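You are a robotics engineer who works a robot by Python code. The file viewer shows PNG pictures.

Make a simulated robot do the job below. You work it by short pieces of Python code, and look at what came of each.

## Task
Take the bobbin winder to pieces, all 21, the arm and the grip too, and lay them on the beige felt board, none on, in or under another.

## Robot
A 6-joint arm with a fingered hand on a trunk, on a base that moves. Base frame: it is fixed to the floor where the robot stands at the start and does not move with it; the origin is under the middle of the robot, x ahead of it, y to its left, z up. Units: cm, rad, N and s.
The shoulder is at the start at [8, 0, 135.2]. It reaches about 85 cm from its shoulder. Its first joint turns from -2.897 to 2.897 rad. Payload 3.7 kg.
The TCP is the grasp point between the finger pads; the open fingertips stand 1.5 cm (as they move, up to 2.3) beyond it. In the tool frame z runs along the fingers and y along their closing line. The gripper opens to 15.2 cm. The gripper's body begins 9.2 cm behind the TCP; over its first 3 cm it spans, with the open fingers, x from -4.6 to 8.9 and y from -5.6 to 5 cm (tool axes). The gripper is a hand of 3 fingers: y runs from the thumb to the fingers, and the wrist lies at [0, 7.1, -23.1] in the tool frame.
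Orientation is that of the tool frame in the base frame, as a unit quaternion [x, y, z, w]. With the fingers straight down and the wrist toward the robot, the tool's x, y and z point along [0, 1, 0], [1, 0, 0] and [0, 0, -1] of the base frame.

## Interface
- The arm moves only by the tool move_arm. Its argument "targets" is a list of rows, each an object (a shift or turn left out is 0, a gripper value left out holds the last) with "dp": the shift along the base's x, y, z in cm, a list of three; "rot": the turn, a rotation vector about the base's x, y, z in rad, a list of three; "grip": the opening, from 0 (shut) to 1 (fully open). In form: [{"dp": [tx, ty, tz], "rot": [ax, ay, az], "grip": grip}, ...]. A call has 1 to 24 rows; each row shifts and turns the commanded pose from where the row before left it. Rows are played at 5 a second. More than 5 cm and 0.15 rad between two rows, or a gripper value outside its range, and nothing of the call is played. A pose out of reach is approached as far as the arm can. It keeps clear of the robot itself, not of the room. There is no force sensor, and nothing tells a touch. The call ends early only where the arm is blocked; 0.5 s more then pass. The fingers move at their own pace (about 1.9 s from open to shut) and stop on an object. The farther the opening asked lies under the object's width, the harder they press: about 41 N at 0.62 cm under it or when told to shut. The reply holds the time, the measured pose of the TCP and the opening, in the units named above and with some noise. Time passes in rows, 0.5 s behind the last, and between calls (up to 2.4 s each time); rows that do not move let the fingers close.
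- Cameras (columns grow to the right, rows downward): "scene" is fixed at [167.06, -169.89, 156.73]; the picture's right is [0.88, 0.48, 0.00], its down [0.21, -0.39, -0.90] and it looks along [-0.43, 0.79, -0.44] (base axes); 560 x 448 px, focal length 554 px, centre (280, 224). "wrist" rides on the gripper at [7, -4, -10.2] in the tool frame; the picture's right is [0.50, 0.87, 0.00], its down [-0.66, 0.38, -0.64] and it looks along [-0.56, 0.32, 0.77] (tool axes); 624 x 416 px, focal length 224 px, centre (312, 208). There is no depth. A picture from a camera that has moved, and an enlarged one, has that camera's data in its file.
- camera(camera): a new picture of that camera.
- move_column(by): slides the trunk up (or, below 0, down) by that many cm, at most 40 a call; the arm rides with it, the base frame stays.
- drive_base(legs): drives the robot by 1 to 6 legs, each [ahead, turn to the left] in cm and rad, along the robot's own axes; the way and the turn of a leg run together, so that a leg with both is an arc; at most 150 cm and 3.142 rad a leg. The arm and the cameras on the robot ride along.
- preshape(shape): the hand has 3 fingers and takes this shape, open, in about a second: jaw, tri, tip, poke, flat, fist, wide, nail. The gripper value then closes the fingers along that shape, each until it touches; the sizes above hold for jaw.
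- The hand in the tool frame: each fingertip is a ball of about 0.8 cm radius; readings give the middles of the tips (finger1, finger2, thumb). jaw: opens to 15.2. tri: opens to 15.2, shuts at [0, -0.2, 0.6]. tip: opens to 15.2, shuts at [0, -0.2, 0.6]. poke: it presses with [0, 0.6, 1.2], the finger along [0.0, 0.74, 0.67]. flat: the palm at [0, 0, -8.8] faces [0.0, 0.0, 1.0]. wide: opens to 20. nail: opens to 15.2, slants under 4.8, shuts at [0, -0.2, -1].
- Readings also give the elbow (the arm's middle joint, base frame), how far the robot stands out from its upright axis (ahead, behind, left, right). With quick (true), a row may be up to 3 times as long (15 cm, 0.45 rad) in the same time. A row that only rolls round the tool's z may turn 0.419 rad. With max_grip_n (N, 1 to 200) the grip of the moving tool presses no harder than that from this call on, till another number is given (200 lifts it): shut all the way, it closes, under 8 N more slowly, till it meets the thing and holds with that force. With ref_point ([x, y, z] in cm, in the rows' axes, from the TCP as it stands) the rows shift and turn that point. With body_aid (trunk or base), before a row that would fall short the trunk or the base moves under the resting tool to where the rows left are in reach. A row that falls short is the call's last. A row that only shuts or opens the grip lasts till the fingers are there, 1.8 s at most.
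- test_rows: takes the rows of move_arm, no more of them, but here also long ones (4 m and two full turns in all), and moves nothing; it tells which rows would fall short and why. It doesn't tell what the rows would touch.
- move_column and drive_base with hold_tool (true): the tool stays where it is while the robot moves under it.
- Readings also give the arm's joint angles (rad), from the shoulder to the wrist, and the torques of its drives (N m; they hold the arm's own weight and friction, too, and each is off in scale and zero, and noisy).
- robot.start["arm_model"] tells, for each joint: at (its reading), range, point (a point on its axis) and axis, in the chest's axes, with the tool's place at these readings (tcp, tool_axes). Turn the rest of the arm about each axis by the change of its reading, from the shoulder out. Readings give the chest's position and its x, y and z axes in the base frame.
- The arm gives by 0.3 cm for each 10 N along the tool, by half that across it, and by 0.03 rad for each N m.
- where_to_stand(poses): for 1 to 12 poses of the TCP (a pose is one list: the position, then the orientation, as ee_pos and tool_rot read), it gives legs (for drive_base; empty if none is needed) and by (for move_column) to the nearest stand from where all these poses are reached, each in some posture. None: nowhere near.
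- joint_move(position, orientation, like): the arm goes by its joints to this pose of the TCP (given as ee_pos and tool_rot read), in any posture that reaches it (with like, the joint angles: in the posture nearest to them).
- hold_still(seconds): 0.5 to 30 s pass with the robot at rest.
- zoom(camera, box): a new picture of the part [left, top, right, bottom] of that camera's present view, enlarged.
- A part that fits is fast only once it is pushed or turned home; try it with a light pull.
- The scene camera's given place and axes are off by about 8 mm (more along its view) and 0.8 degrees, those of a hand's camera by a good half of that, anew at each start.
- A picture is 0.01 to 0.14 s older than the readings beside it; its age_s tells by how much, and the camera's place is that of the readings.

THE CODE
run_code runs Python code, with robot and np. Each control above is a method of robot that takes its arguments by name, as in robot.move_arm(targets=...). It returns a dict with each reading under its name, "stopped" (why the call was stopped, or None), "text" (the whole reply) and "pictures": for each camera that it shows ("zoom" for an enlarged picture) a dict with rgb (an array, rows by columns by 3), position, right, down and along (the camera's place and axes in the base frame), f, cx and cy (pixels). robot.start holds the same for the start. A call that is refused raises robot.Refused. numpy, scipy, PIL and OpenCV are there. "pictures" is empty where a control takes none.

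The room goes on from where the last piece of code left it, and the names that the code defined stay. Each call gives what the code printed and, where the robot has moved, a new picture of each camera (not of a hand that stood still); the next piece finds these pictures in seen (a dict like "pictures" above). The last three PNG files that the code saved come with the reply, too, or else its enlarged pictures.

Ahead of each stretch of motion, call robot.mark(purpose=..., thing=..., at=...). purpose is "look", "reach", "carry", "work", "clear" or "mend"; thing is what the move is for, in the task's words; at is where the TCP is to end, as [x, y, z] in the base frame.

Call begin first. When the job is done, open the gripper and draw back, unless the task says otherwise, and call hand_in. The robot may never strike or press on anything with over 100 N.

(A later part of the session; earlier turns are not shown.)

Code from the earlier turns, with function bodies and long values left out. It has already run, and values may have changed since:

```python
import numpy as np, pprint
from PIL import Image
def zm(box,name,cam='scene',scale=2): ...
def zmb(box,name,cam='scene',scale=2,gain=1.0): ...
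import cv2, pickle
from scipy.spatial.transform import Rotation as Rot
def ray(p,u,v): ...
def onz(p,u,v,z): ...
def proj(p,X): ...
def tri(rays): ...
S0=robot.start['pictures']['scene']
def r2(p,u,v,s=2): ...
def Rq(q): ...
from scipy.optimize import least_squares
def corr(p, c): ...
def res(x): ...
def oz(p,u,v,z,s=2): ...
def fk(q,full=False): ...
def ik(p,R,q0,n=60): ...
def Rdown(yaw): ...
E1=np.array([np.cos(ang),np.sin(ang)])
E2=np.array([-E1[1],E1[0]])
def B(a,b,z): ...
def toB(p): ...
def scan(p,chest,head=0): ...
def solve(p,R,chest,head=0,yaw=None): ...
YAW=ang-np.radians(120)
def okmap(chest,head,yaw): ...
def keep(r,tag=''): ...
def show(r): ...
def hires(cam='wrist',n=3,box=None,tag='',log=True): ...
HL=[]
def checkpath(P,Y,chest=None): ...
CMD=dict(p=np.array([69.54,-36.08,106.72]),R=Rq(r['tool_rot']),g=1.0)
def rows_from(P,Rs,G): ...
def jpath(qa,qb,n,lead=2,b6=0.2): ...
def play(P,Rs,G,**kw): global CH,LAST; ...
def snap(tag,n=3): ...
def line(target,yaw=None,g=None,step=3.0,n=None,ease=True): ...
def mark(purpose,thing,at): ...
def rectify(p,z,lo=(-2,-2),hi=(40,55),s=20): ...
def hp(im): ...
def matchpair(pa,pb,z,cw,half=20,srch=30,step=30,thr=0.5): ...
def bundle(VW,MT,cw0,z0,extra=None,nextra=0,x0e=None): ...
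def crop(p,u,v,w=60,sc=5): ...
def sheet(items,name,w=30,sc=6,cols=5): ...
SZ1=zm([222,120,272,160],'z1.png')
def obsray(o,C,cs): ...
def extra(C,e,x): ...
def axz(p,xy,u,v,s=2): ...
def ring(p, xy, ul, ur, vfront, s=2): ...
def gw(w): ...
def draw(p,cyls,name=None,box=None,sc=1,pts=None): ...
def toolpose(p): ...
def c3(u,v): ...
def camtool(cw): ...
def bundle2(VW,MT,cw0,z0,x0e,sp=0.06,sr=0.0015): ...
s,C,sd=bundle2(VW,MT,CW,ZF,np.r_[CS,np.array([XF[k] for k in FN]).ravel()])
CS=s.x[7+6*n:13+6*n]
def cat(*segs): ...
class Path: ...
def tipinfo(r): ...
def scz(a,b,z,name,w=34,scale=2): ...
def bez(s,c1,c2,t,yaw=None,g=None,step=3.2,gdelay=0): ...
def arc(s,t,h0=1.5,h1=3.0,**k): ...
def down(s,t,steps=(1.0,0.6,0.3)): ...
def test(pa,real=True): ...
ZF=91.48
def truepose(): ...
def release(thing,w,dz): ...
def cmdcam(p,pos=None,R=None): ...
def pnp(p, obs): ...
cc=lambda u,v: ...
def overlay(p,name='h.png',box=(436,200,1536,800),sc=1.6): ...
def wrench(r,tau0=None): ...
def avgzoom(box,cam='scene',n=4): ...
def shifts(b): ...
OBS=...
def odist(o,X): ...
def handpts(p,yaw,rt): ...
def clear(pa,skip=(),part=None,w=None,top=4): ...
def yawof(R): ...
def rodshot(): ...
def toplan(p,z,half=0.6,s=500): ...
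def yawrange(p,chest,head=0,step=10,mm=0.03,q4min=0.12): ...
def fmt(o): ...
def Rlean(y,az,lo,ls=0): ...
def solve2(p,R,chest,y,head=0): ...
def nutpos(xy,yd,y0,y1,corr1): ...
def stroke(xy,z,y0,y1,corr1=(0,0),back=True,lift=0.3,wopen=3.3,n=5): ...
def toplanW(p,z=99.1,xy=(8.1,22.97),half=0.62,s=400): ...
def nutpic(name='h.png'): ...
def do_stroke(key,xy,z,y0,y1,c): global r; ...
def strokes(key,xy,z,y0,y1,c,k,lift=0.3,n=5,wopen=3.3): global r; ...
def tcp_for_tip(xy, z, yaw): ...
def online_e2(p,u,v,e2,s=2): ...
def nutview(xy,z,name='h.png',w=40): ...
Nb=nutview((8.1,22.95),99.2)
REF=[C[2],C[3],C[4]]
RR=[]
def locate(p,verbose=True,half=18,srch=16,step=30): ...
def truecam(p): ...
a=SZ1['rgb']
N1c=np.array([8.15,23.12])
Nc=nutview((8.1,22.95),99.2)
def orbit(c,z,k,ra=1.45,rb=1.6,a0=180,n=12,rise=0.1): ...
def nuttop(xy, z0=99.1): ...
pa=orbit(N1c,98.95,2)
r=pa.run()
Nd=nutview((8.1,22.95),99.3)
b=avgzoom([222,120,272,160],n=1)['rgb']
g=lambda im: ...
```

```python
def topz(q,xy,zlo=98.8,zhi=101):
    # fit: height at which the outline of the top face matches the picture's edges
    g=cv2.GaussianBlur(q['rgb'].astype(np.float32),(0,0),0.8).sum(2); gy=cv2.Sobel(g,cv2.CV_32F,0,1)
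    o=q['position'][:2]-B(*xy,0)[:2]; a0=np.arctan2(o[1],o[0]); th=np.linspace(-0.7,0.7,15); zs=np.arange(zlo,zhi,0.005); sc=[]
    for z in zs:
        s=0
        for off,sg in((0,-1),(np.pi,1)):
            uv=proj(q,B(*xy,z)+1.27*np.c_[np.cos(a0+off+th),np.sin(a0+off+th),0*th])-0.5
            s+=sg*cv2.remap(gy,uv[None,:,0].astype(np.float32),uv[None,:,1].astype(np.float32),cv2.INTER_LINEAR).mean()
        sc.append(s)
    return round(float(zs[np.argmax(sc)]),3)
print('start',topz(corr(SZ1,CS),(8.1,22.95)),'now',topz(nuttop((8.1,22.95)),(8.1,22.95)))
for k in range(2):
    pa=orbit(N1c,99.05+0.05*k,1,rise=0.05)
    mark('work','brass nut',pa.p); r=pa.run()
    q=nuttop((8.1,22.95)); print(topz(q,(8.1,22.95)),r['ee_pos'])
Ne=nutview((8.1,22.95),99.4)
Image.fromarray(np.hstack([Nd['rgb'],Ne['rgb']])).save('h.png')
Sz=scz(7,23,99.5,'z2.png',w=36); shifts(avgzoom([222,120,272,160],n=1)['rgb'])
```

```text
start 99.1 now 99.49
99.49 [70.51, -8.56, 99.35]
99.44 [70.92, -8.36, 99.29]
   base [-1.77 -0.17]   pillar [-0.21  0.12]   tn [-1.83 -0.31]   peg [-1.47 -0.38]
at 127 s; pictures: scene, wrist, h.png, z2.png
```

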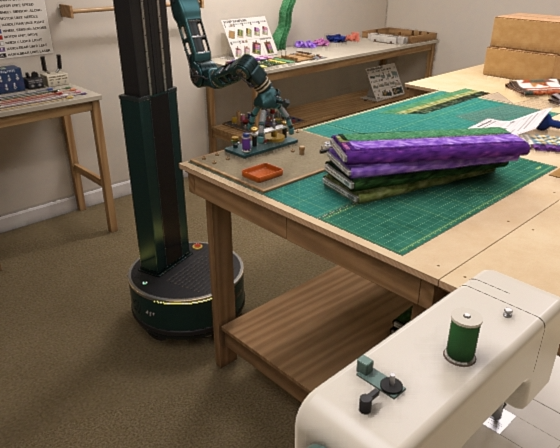

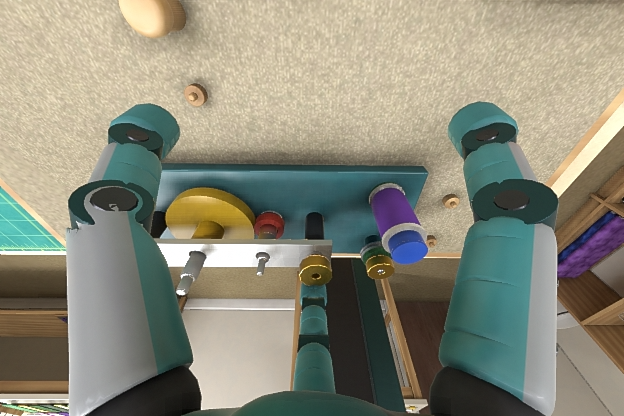

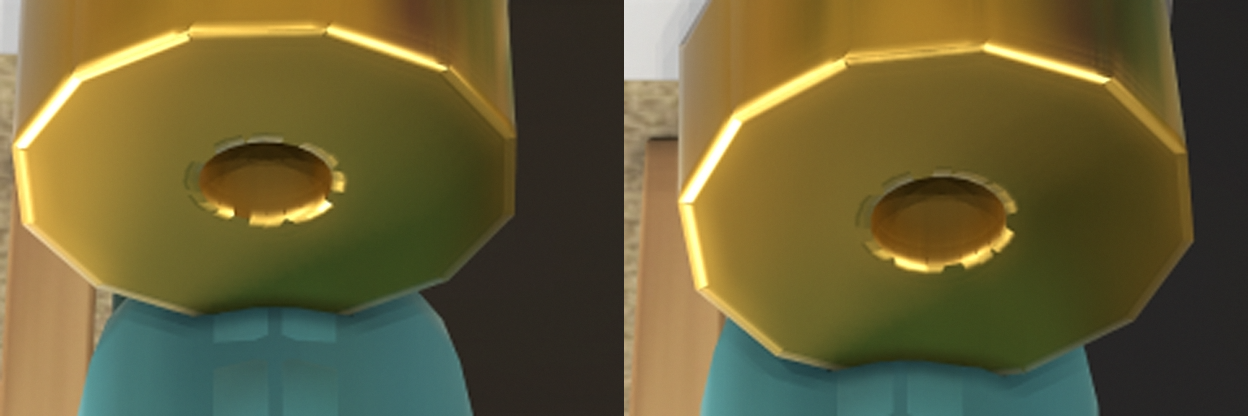

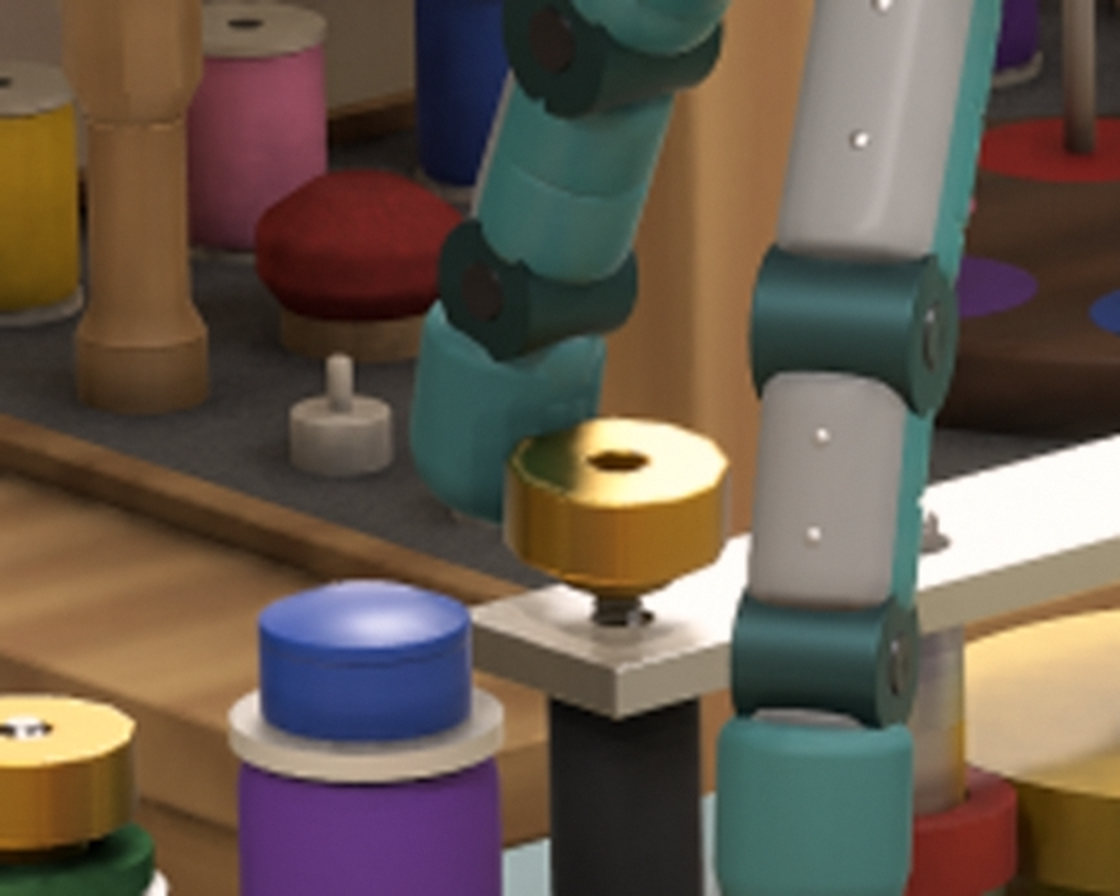

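```python
CMD['p']=CMD['p']+np.r_[0.15*E1-0.18*E2,0.22]
t=B(8.12,22.97,99.6)
pa=Path().to(CMD['p']+np.r_[-0.9*E1,0.3],n=1).to(CMD['p']+np.r_[-1.2*E1,2.3],n=1,g=gw(13))
pa.to(t+[0,0,2.2],g=gw(3.7),n=6).to(t+[0,0,2.0],n=1).down(t,(1.0,0.6,0.4))
test(pa)
mark('reach','brass nut',t); r=pa.run(); show(r)
p=snap('v9'); locate(p)
MODEL=[(8.10,22.95,99.55,1.3),(8.21,27.26,99.4,0.2),(8.23,32.64,101.0,0.35),(8.32,38.12,99.1,1.3),(11.15,16.55,99.58,1.2),(4.94,16.6,97.02,1.3)]
draw(truecam(p),MODEL,'h.png',box=(636,400,1236,800),sc=2)
r=Path().grip(0).run(max_grip_n=8); show(r); tipinfo(r); tau_a=np.array(r['joint torques'])
mark('work','brass nut',t+[0,0,0.6]); r=Path().up(0.6,n=2).run(); show(r); tipinfo(r); print(wrench(r,tau_a))
Sz=scz(8,23,99.5,'z2.png',w=36)
```

```text
margins [0.4, 0.34, 0.32, 0.31, 0.3, 0.29, 0.28, 0.27, 0.28, 0.31, 0.33, 0.34]
every row is in reach
t 129.9 pos [64.01, -6.47, 99.49] B [ 7.98 23.19] yaw -136.4 zaxis [0.003, -0.003, -1.0] w 6.85 stopped None
   tips [[1.83, 1.01, 0.41], [-6.48, 3.74, 0.87], [-0.05, -2.89, 0.54]] q [0.368, 0.084, 0.0, 1.946, 0.621, -1.663, 2.19] chest [21.57, -0.05, 147.97]
   tau [1.08, 6.68, 0.31, 5.73, 0.58, 0.25, 0.04]
   locate v9 n 106 shift B [-0.04  0.05 -0.02] rot [-0.11  0.24  0.05] rms 0.30
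t 132.1 pos [64.04, -6.43, 99.52] B [ 8.   23.24] yaw -136.4 zaxis [0.004, -0.002, -1.0] w 2.38 stopped None
   tips [[1.98, 1.23, 0.7], [-2.02, 1.06, 0.6], [-0.04, -1.75, 0.64]] q [0.368, 0.084, 0.0, 1.946, 0.623, -1.663, 2.19] chest [21.58, -0.02, 147.97]
   tau [0.69, 6.69, 0.55, 5.34, 0.28, 0.22, 0.08]
   tip radii [2.33 2.28 1.75] z [0.7  0.6  0.64] circle r 2.14 centre offset B [-0.18 -0.34]
t 133.1 pos [64.05, -6.55, 100.07] B [ 8.04 23.13] yaw -136.5 zaxis [0.004, -0.002, -1.0] w 2.11 stopped None
   tips [[1.83, 1.01, 0.49], [-1.51, 0.93, 0.58], [-0.01, -1.72, 0.64]] q [0.37, 0.091, 0.0, 1.96, 0.625, -1.681, 2.201] chest [21.55, -0.02, 147.96]
   tau [1.04, 8.06, 0.38, 5.31, 0.18, 0.43, -0.08]
   tip radii [2.09 1.77 1.72] z [0.49 0.58 0.64] circle r 1.87 centre offset B [ 0.09 -0.21]
[ 2.3  -1.37 -0.42]
at 133 s; pictures: scene, wrist, h.png, z2.png
```

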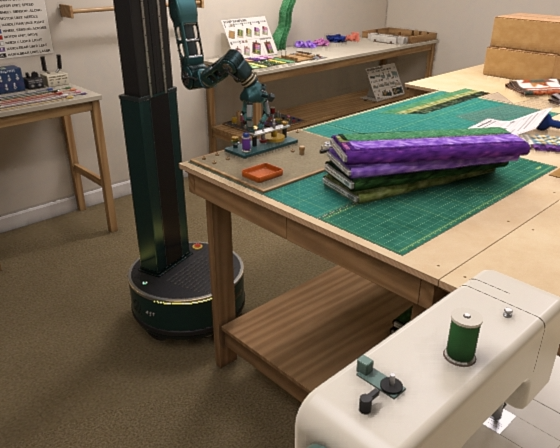

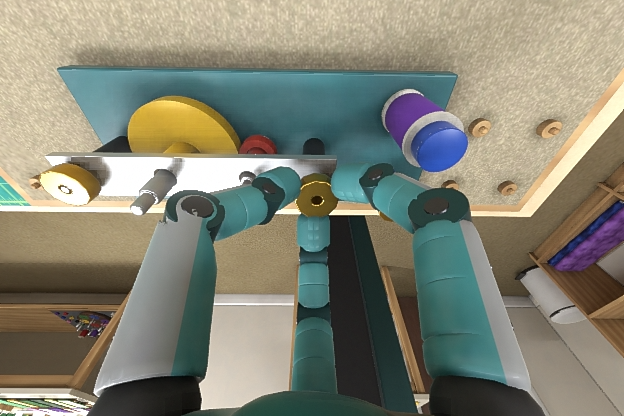

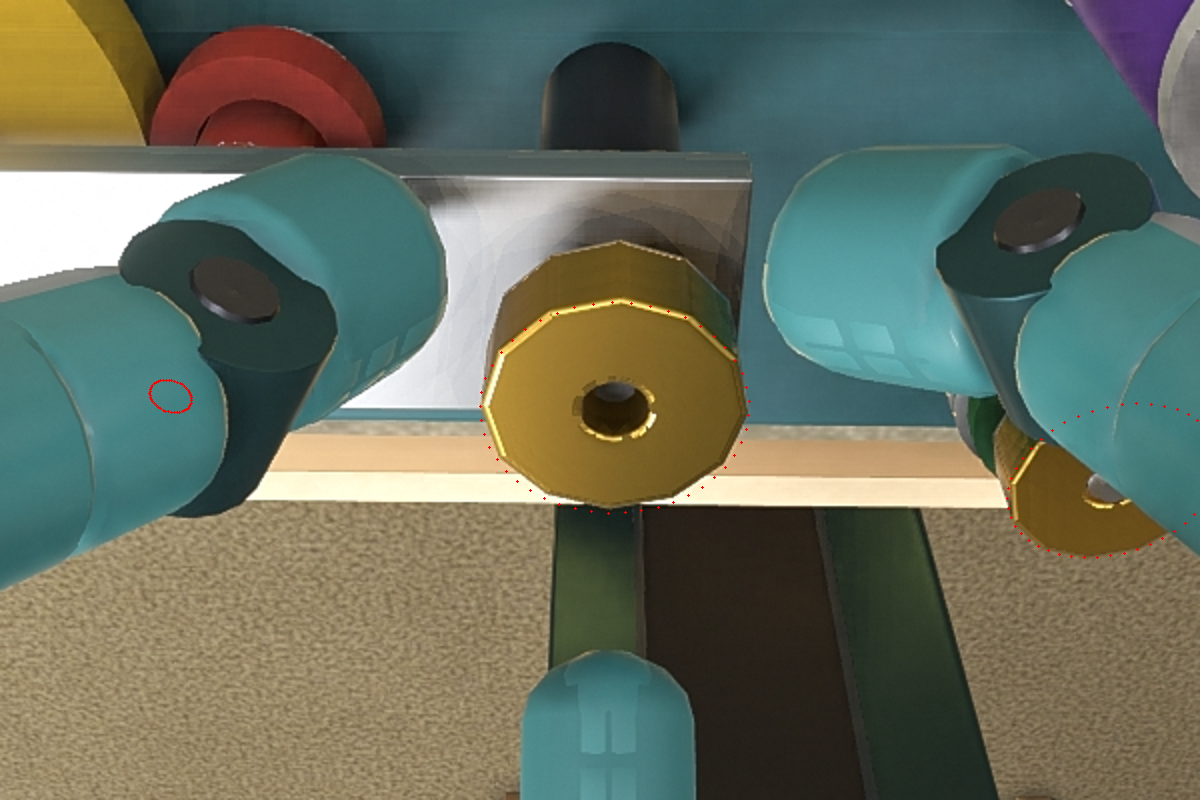

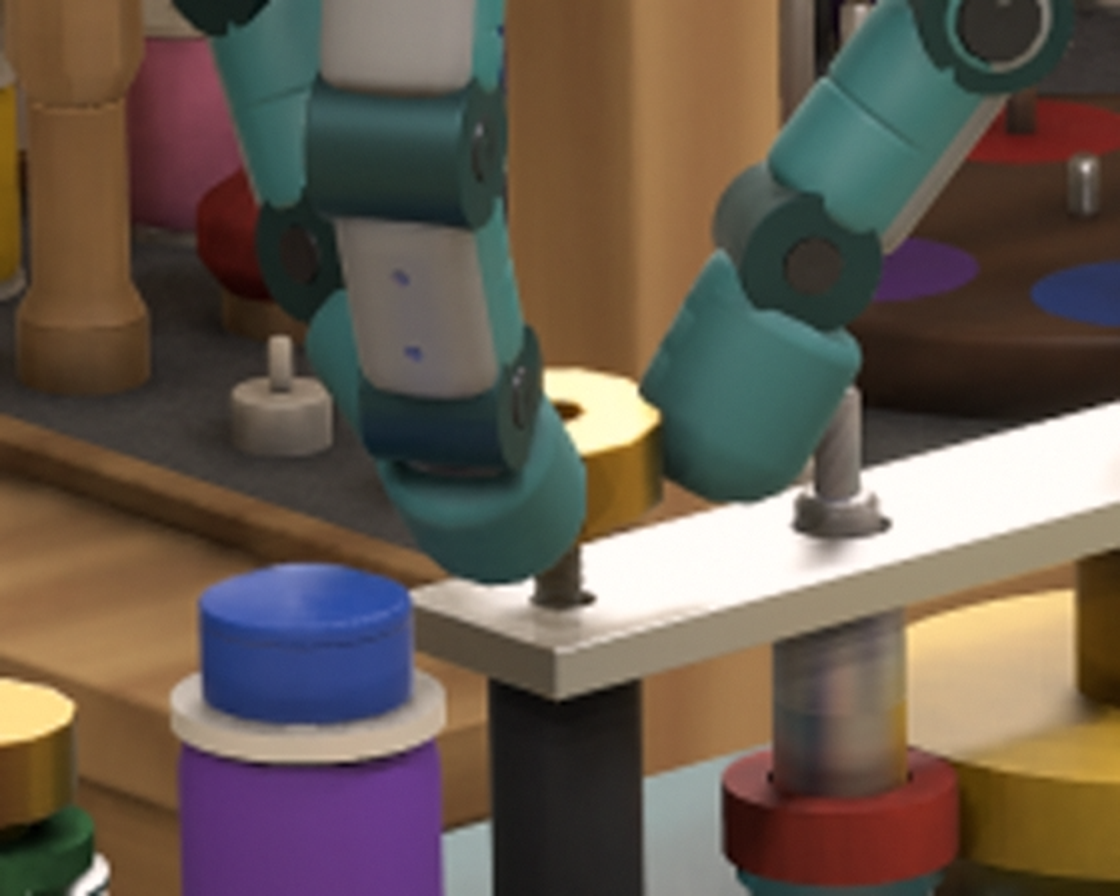

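```python
del OBS['n1']
def carry(thing,dst,zclear,yaw=None,part=None,w=2.1,skip=(),h1=6,out=1.5,h0=2.5,run=True,minc=0.25,ustep=1.0):
    global r
    pa=Path().to(np.r_[CMD['p'][:2],zclear],step=ustep)
    pa.bez(pa.p+np.r_[E1*out,h0],dst+[0,0,h1+1.9],dst+[0,0,1.9],yaw=yaw).down(dst)
    m=checkpath(pa.P,[yawof(R) for R in pa.R]); print('   min margin',None if None in m else min(m),'rows',len(pa.P))
    c=clear(pa,skip=skip,part=part,w=w)
    tt=robot.test_rows(targets=rows_from(pa.P,pa.R,pa.G)[:24])['text'].split('\n')[0]; print('   ',tt)
    if run and c>minc and tt.startswith('every'):
        mark('carry',thing,dst); r=pa.run(); show(r); tipinfo(r); return True
    print('NOT RUN'); return False
dst=B(23.0,41.5,ZF+1.47)
ok=carry('brass nut',dst,101.3,yaw=np.radians(-143),part=[(0,0,1.3,1.1),(0,0,0.72,1.47)],skip=('rod1','bridge'))
if ok: scz(23,41.5,92.5,'z1.png',w=34); zm([208,110,416,249],'z2.png',cam='wrist')
```

```text
min margin 0.29 rows 14
   clearance [('bobbin', (0.98, 13)), ('spindle', (1.37, 0)), ('arm', (1.45, 13)), ('p1', (1.63, 0))]
    every row is in reach
t 136.4 pos [83.55, 6.9, 92.93] B [22.88 41.59] yaw -143.0 zaxis [-0.001, 0.003, -1.0] w 2.22 stopped None
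   tips [[1.83, 1.01, 0.49], [-1.51, 0.93, 0.58], [-0.01, -1.72, 0.64]] q [-0.054, 0.623, 0.0, 0.843, 0.473, -0.913, 2.365] chest [21.57, -0.04, 147.97]
   tau [0.94, 13.83, 0.48, 6.03, 0.4, 0.4, 0.03]
   tip radii [2.09 1.77 1.72] z [0.49 0.58 0.64] circle r 1.87 centre offset B [ 0.06 -0.22]
at 136 s; pictures: scene, wrist, z1.png, z2.png
```

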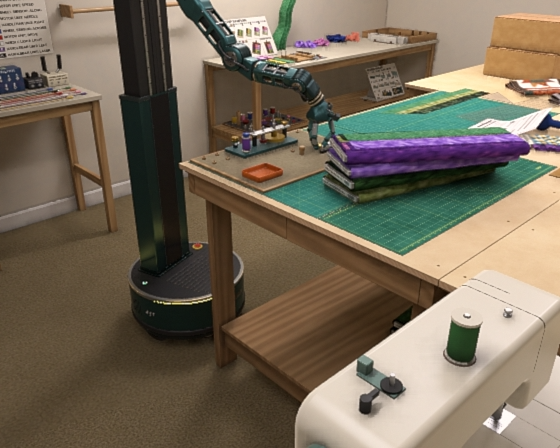

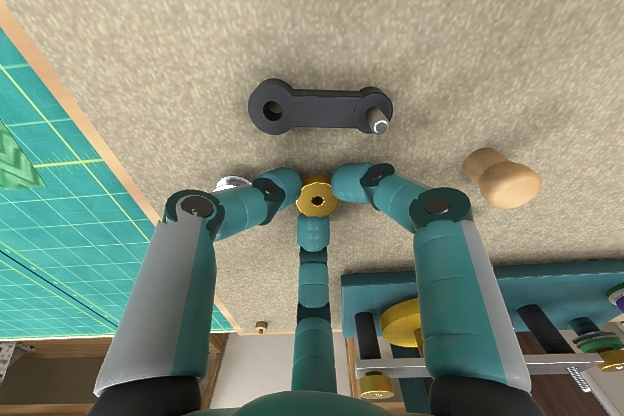

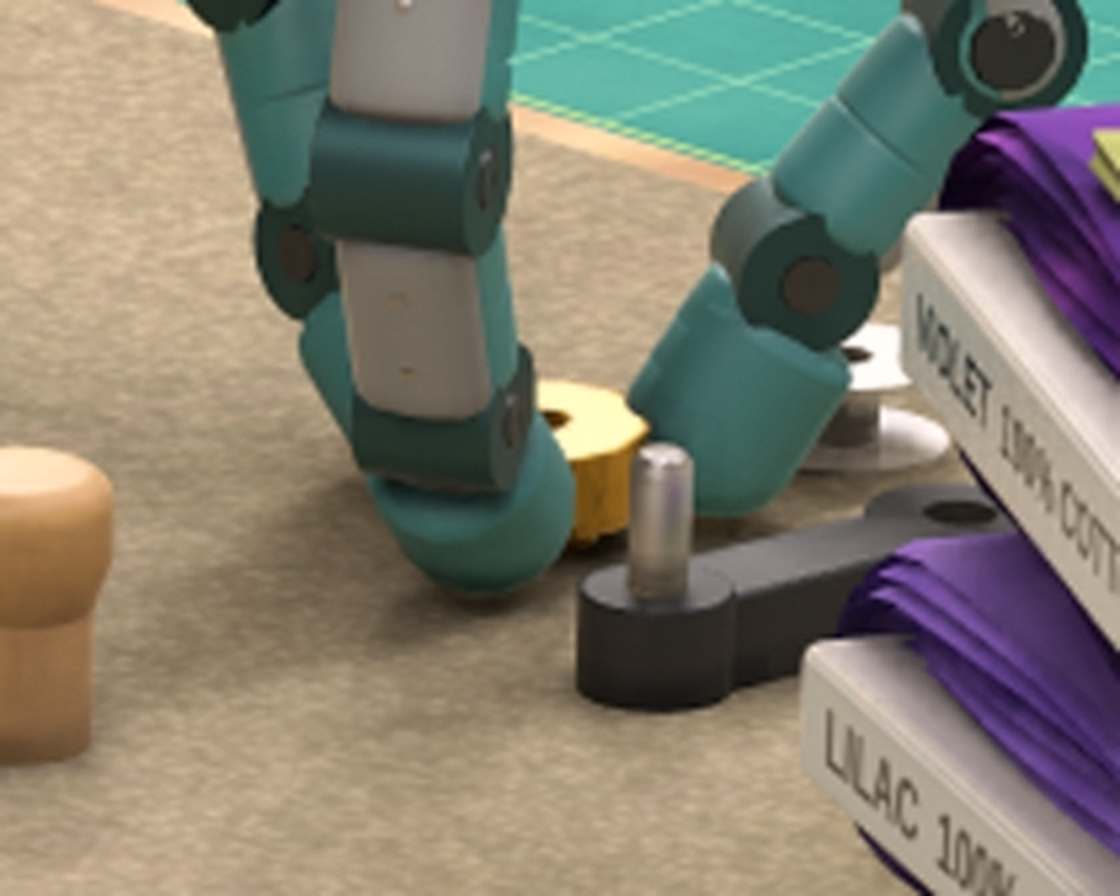

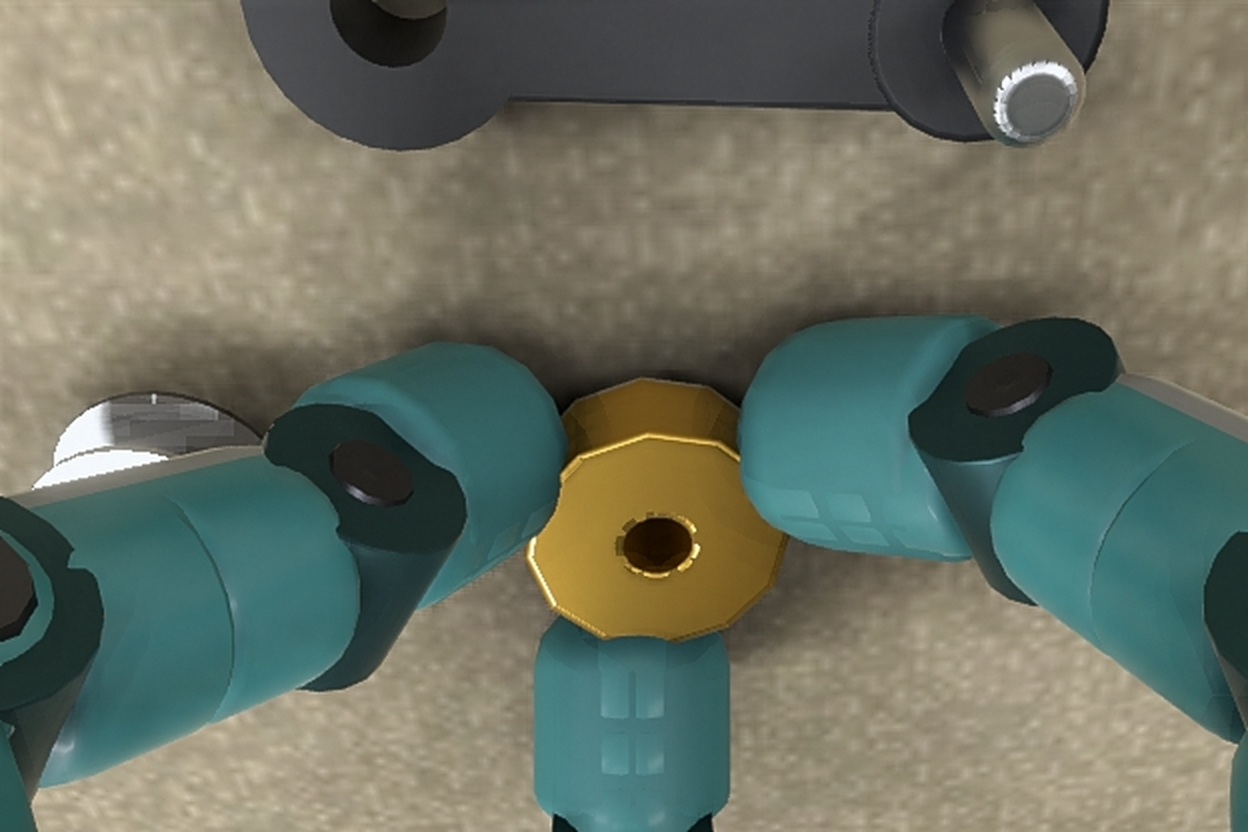

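```python
r=release('brass nut',3.5,2.3); OBS['n1p']=[('c',23.0,41.3,1.3,92.9)]
N2c=np.array([8.32+0.1,38.12])
t=tcp_for_tip(N2c+[-2.8,0],99.1,YAW)
pa=Path(); pa.to(pa.p+[0,0,3.2],n=1); pa.bez(pa.p+[0,0,3],t+np.r_[E1*3,4.5],t+[0,0,3.0],yaw=YAW,g=1.0,step=1.8).to(t+[0,0,2.9],n=2)
test(pa); clear(pa)
mark('reach','brass nut',t); r=pa.run(); show(r)
p=snap('v10'); x=locate(p)
MODEL=[(8.10,22.95,99.13,0.2),(8.21,27.26,99.4,0.2),(8.23,32.64,101.0,0.35),(8.32,38.12,99.1,1.3),(11.15,16.55,99.58,1.2),(4.94,16.6,97.02,1.3)]
draw(truecam(p),MODEL,'h.png',box=(636,450,1436,950),sc=2,pts=p['tips']@p['trueR'].T+p['true'])
print(topz(nuttop((8.32,38.12)),(8.32,38.12)))
```

```text
margins [0.52, 0.51, 0.5, 0.5, 0.49, 0.49, 0.5, 0.5, 0.5, 0.5]
every row is in reach
   clearance [('n1p', (1.29, 0)), ('bobbin', (1.88, 0)), ('n2', (1.94, 5)), ('rod2', (2.08, 6))]
t 140.9 pos [73.99, 6.26, 101.9] B [13.9  38.25] yaw -136.7 zaxis [0.001, -0.003, -1.0] w 15.04 stopped None
   tips [[7.36, 4.22, 0.59], [-7.25, 4.17, 0.62], [0.01, -8.4, 0.57]] q [-0.035, 0.325, 0.0, 1.702, 0.44, -1.473, 2.505] chest [21.6, -0.05, 147.97]
   tau [1.0, 10.89, 0.53, 5.38, 0.44, 0.34, -0.01]
   locate v10 n 315 shift B [ 0.02 -0.1  -0.02] rot [-0.07  0.05 -0.16] rms 0.09
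99.13
at 141 s; pictures: scene, wrist, h.png
```

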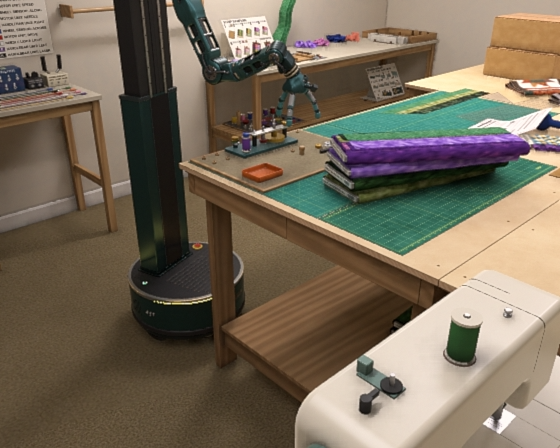

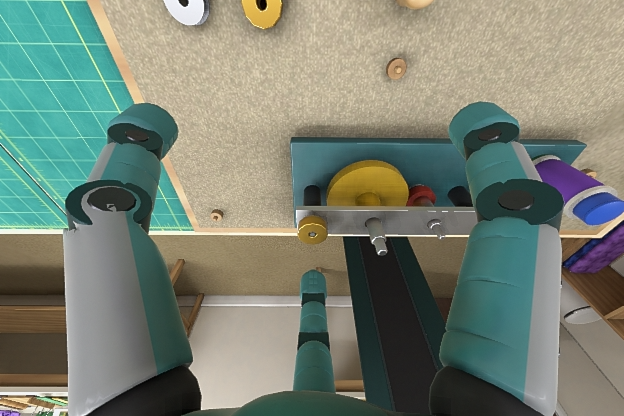

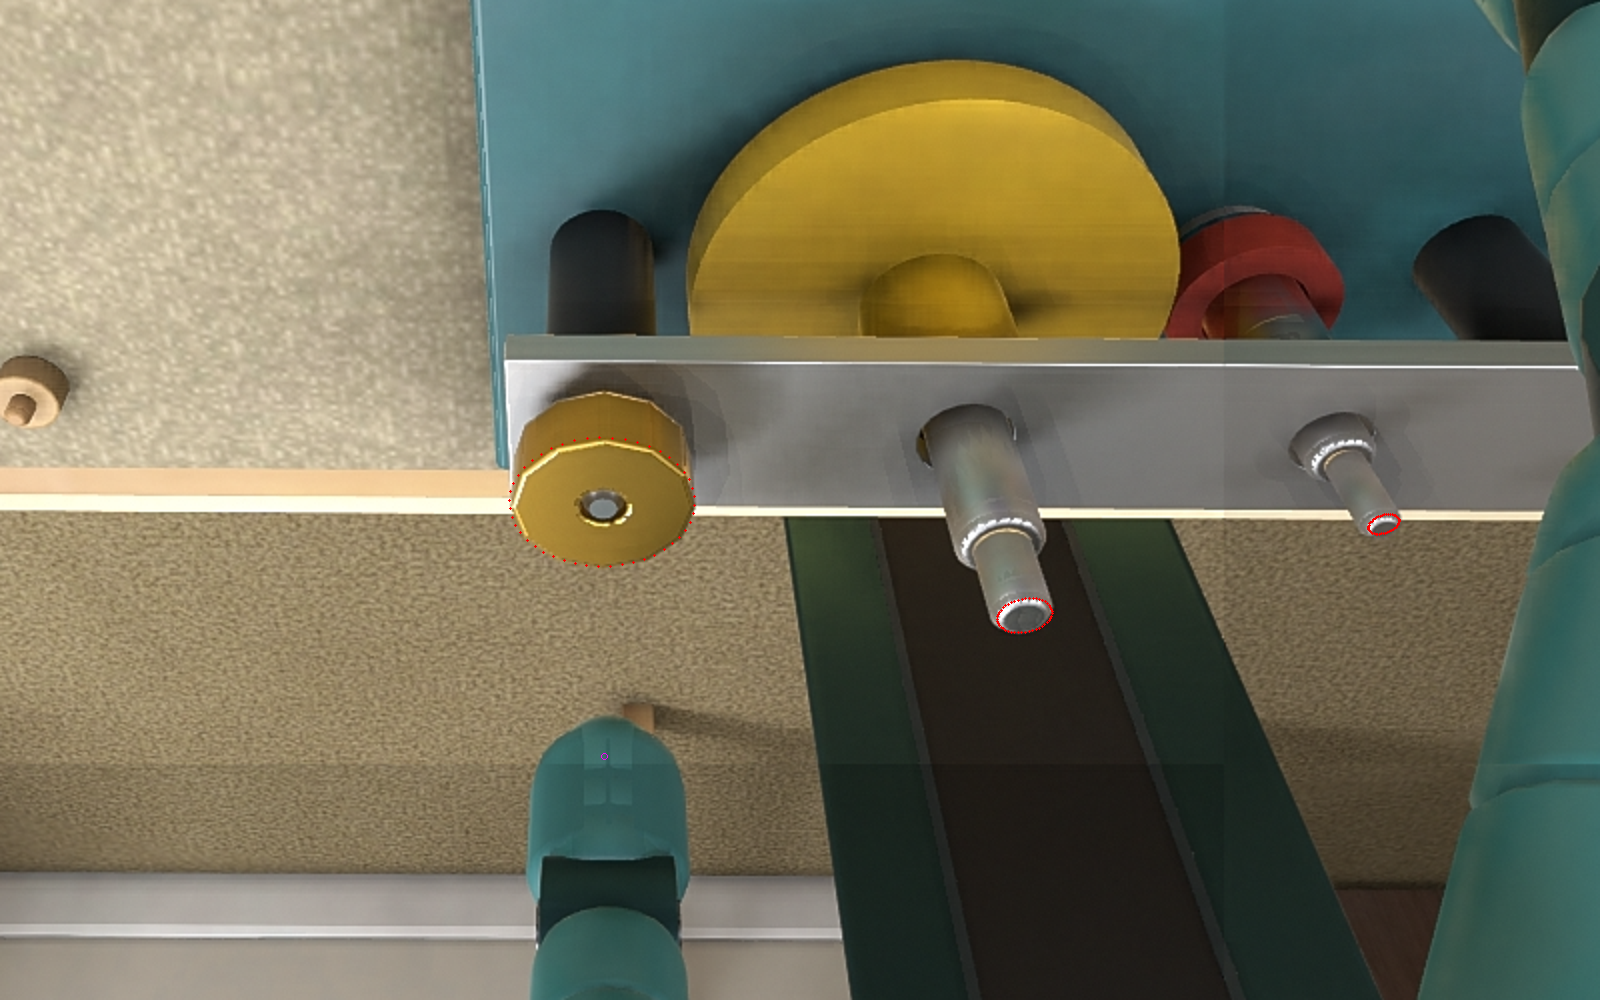

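```python
N2c=np.array([8.5,38.19])
t=tcp_for_tip(N2c+[-2.7,0],99.08,YAW)
mark('reach','brass nut',t)
r=Path().to(t+[0,0,1.2],n=1).to(t,n=2).run(max_grip_n=30)
def spin(c,xy,z,k,**kw):
    global r
    pa=orbit(c,z,k,**kw); mark('work','brass nut',pa.p); r=pa.run(); show(r)
    q=nuttop(xy,z); print('   top z',topz(q,xy,z-1.0,z+1.5)); 
    Image.fromarray(q['rgb']).resize((1120,896),Image.LANCZOS).save('z2.png'); return q
q=spin(N2c,(8.32,38.12),99.08,2,rise=0.03)
```

```text
t 147.0 pos [75.31, 5.96, 99.18] B [15.25 38.34] yaw -136.6 zaxis [0.003, 0.001, -1.0] w 15.18 stopped None
   tips [[7.36, 4.22, 0.59], [-7.82, 4.57, 0.45], [0.01, -8.4, 0.57]] q [-0.026, 0.34, 0.0, 1.564, 0.456, -1.367, 2.442] chest [21.54, -0.03, 147.97]
   tau [1.47, 11.43, 0.47, 5.37, 0.24, 0.62, -0.16]
   top z 99.225
at 147 s; pictures: scene, wrist, z2.png
```

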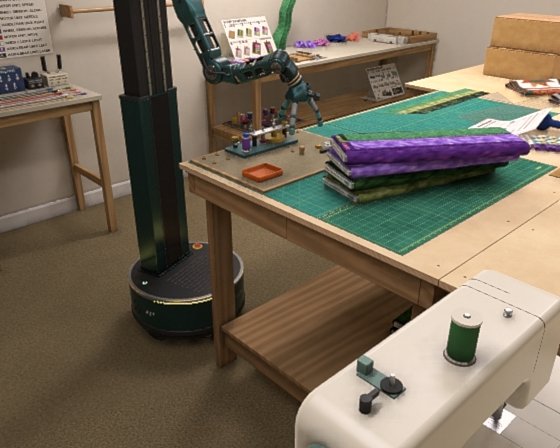

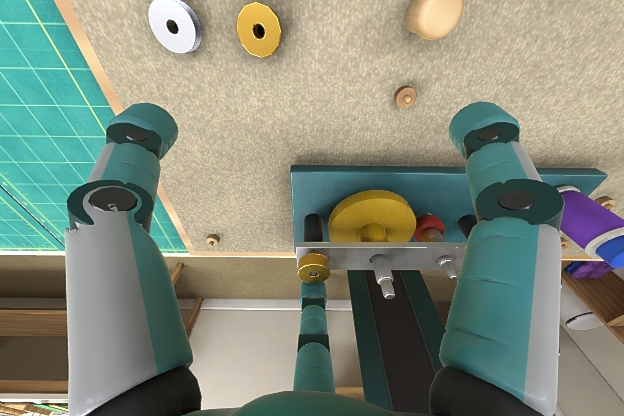

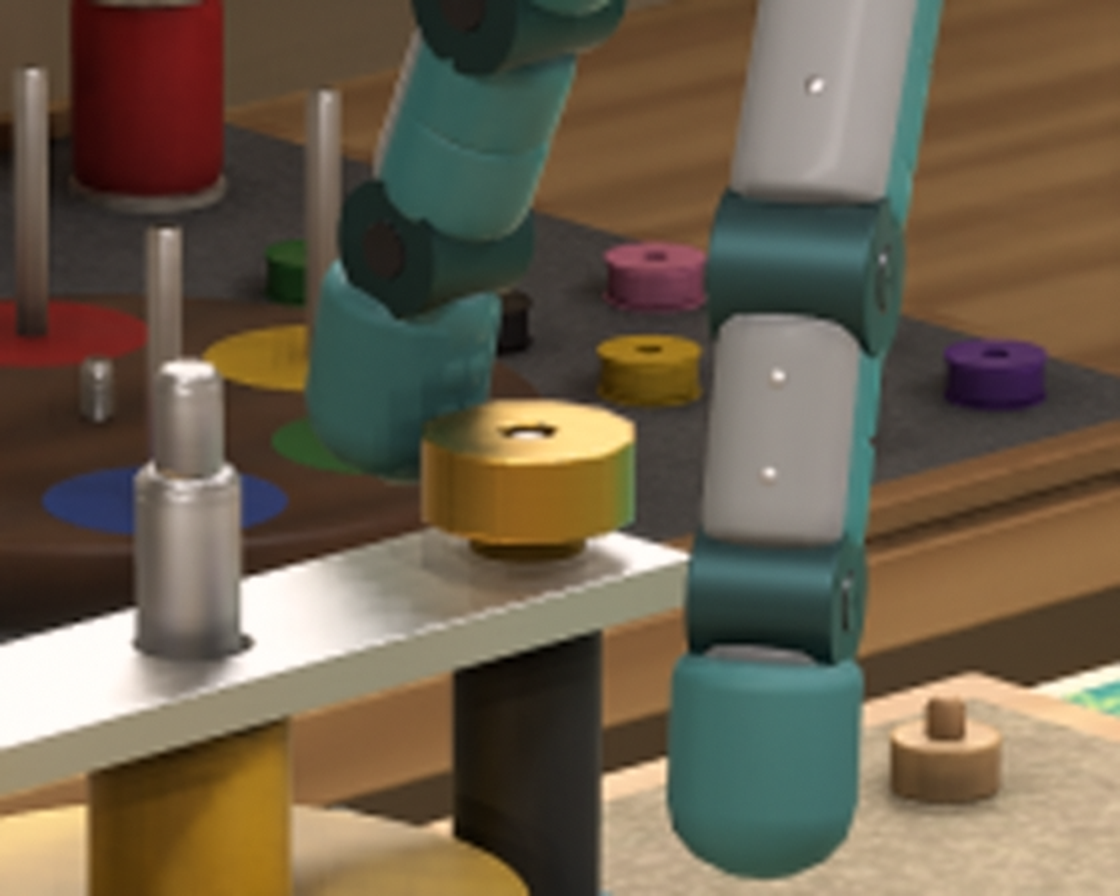

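```python
q=spin(N2c,(8.32,38.12),99.12,2,ra=1.15,rb=1.55,rise=0.06); tipinfo(r)
```

```text
t 152.4 pos [75.53, 5.93, 98.93] B [15.47 38.37] yaw -136.7 zaxis [0.003, 0.001, -1.0] w 15.18 stopped None
   tips [[7.36, 4.22, 0.59], [-8.17, 4.69, 0.25], [0.01, -8.4, 0.57]] q [-0.028, 0.351, 0.0, 1.541, 0.454, -1.356, 2.44] chest [21.65, -0.09, 147.87]
   tau [1.58, 12.07, 0.37, 5.68, 0.28, 0.71, -0.14]
   top z 99.405
   tip radii [8.48 9.42 8.4 ] z [0.59 0.25 0.57] circle r 8.78 centre offset B [-0.64 -0.05]
at 152 s; pictures: scene, wrist, z2.png
```

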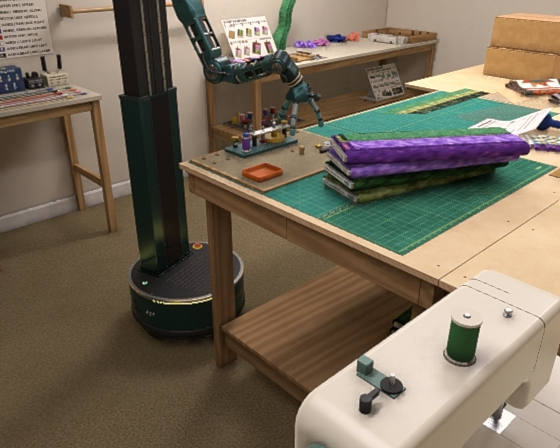

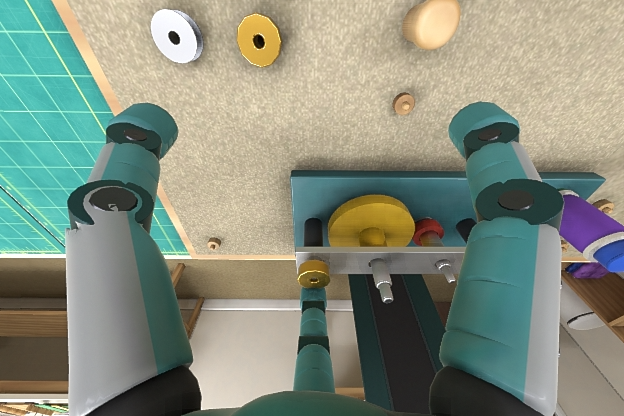

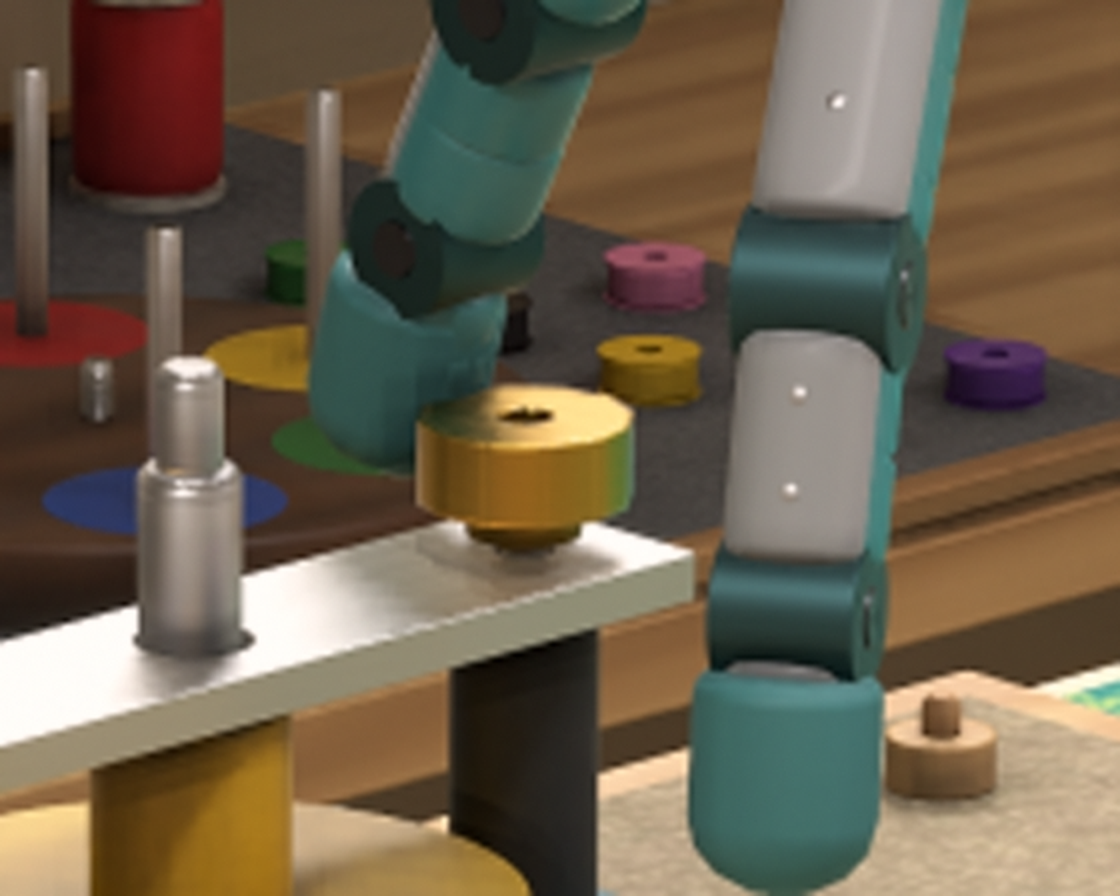

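```python
N2c=np.array([8.62,38.19])
q=spin(N2c,(8.27,38.12),99.25,2,ra=1.35,rb=1.65,rise=0.06); tipinfo(r)
```

```text
t 157.9 pos [75.52, 5.89, 99.23] B [15.47 38.33] yaw -136.6 zaxis [0.0, -0.0, -1.0] w 15.18 stopped None
   tips [[7.36, 4.22, 0.59], [-7.93, 4.5, 0.21], [0.01, -8.4, 0.57]] q [-0.024, 0.347, 0.0, 1.562, 0.456, -1.372, 2.442] chest [21.77, -0.01, 147.88]
   tau [1.17, 12.22, 0.49, 5.66, 0.44, 0.87, -0.07]
   top z 99.51
   tip radii [8.48 9.12 8.4 ] z [0.59 0.21 0.57] circle r 8.67 centre offset B [-0.44 -0.05]
at 158 s; pictures: scene, wrist, z2.png
```

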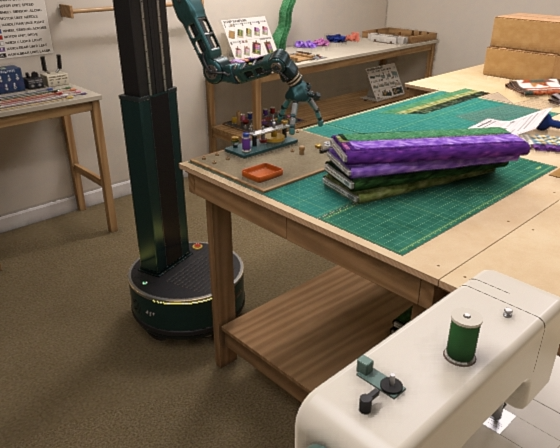

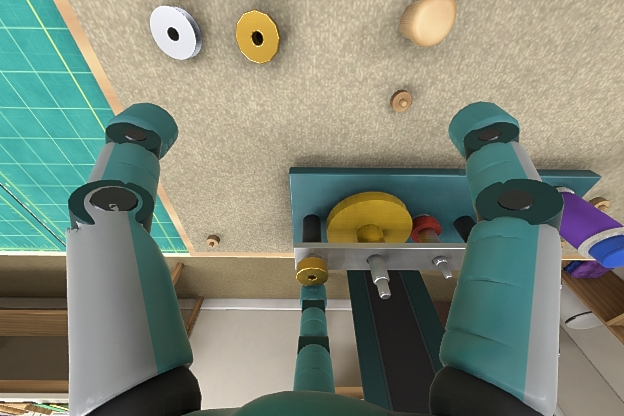

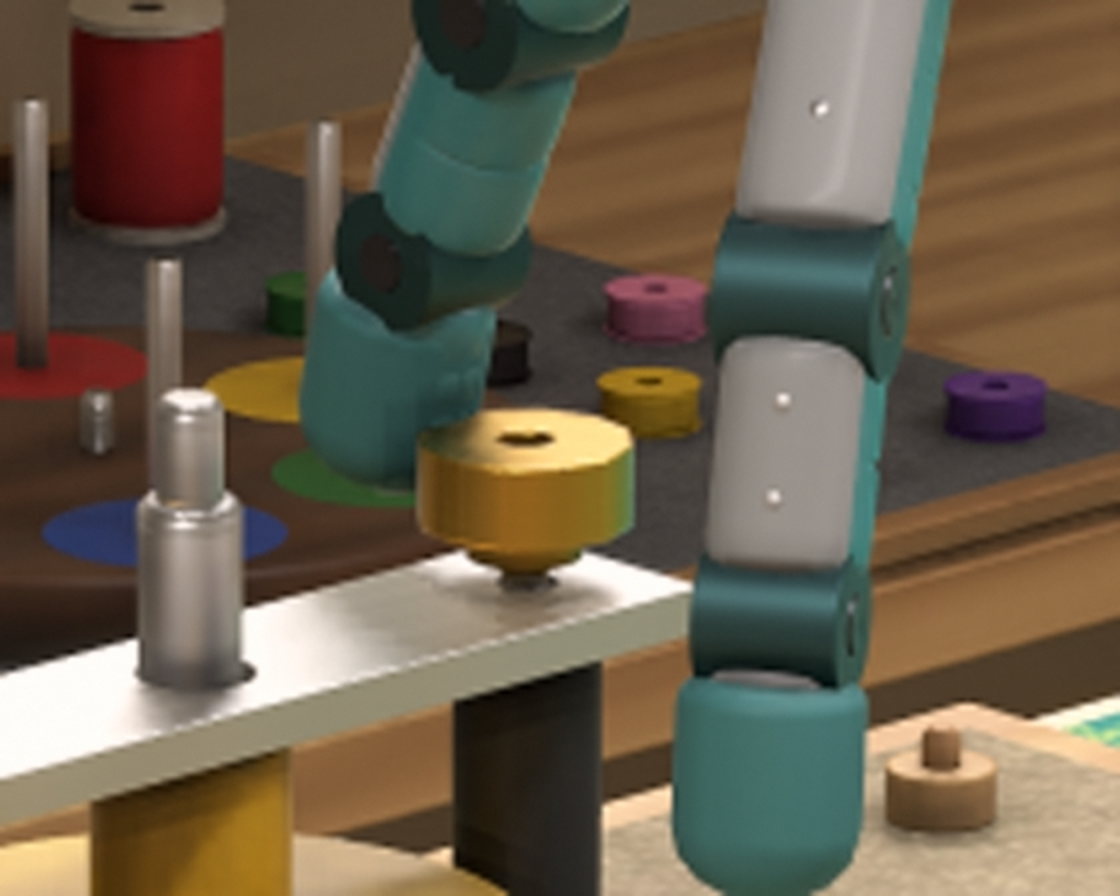

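```python
q=spin(N2c,(8.27,38.12),99.3,2,ra=1.35,rb=1.65,rise=0.03); tipinfo(r)
```

```text
t 163.2 pos [75.32, 6.02, 99.09] B [15.24 38.4 ] yaw -136.6 zaxis [0.003, 0.001, -1.0] w 15.14 stopped None
   tips [[7.36, 4.22, 0.59], [-7.63, 4.51, 0.29], [0.01, -8.4, 0.57]] q [-0.03, 0.344, 0.0, 1.557, 0.452, -1.363, 2.443] chest [21.38, 0.04, 147.94]
   tau [1.55, 13.31, 0.49, 6.13, 0.16, 0.89, -0.23]
   top z 99.485
   tip radii [8.48 8.86 8.4 ] z [0.59 0.29 0.57] circle r 8.58 centre offset B [-0.28 -0.05]
at 163 s; pictures: scene, wrist, z2.png
```

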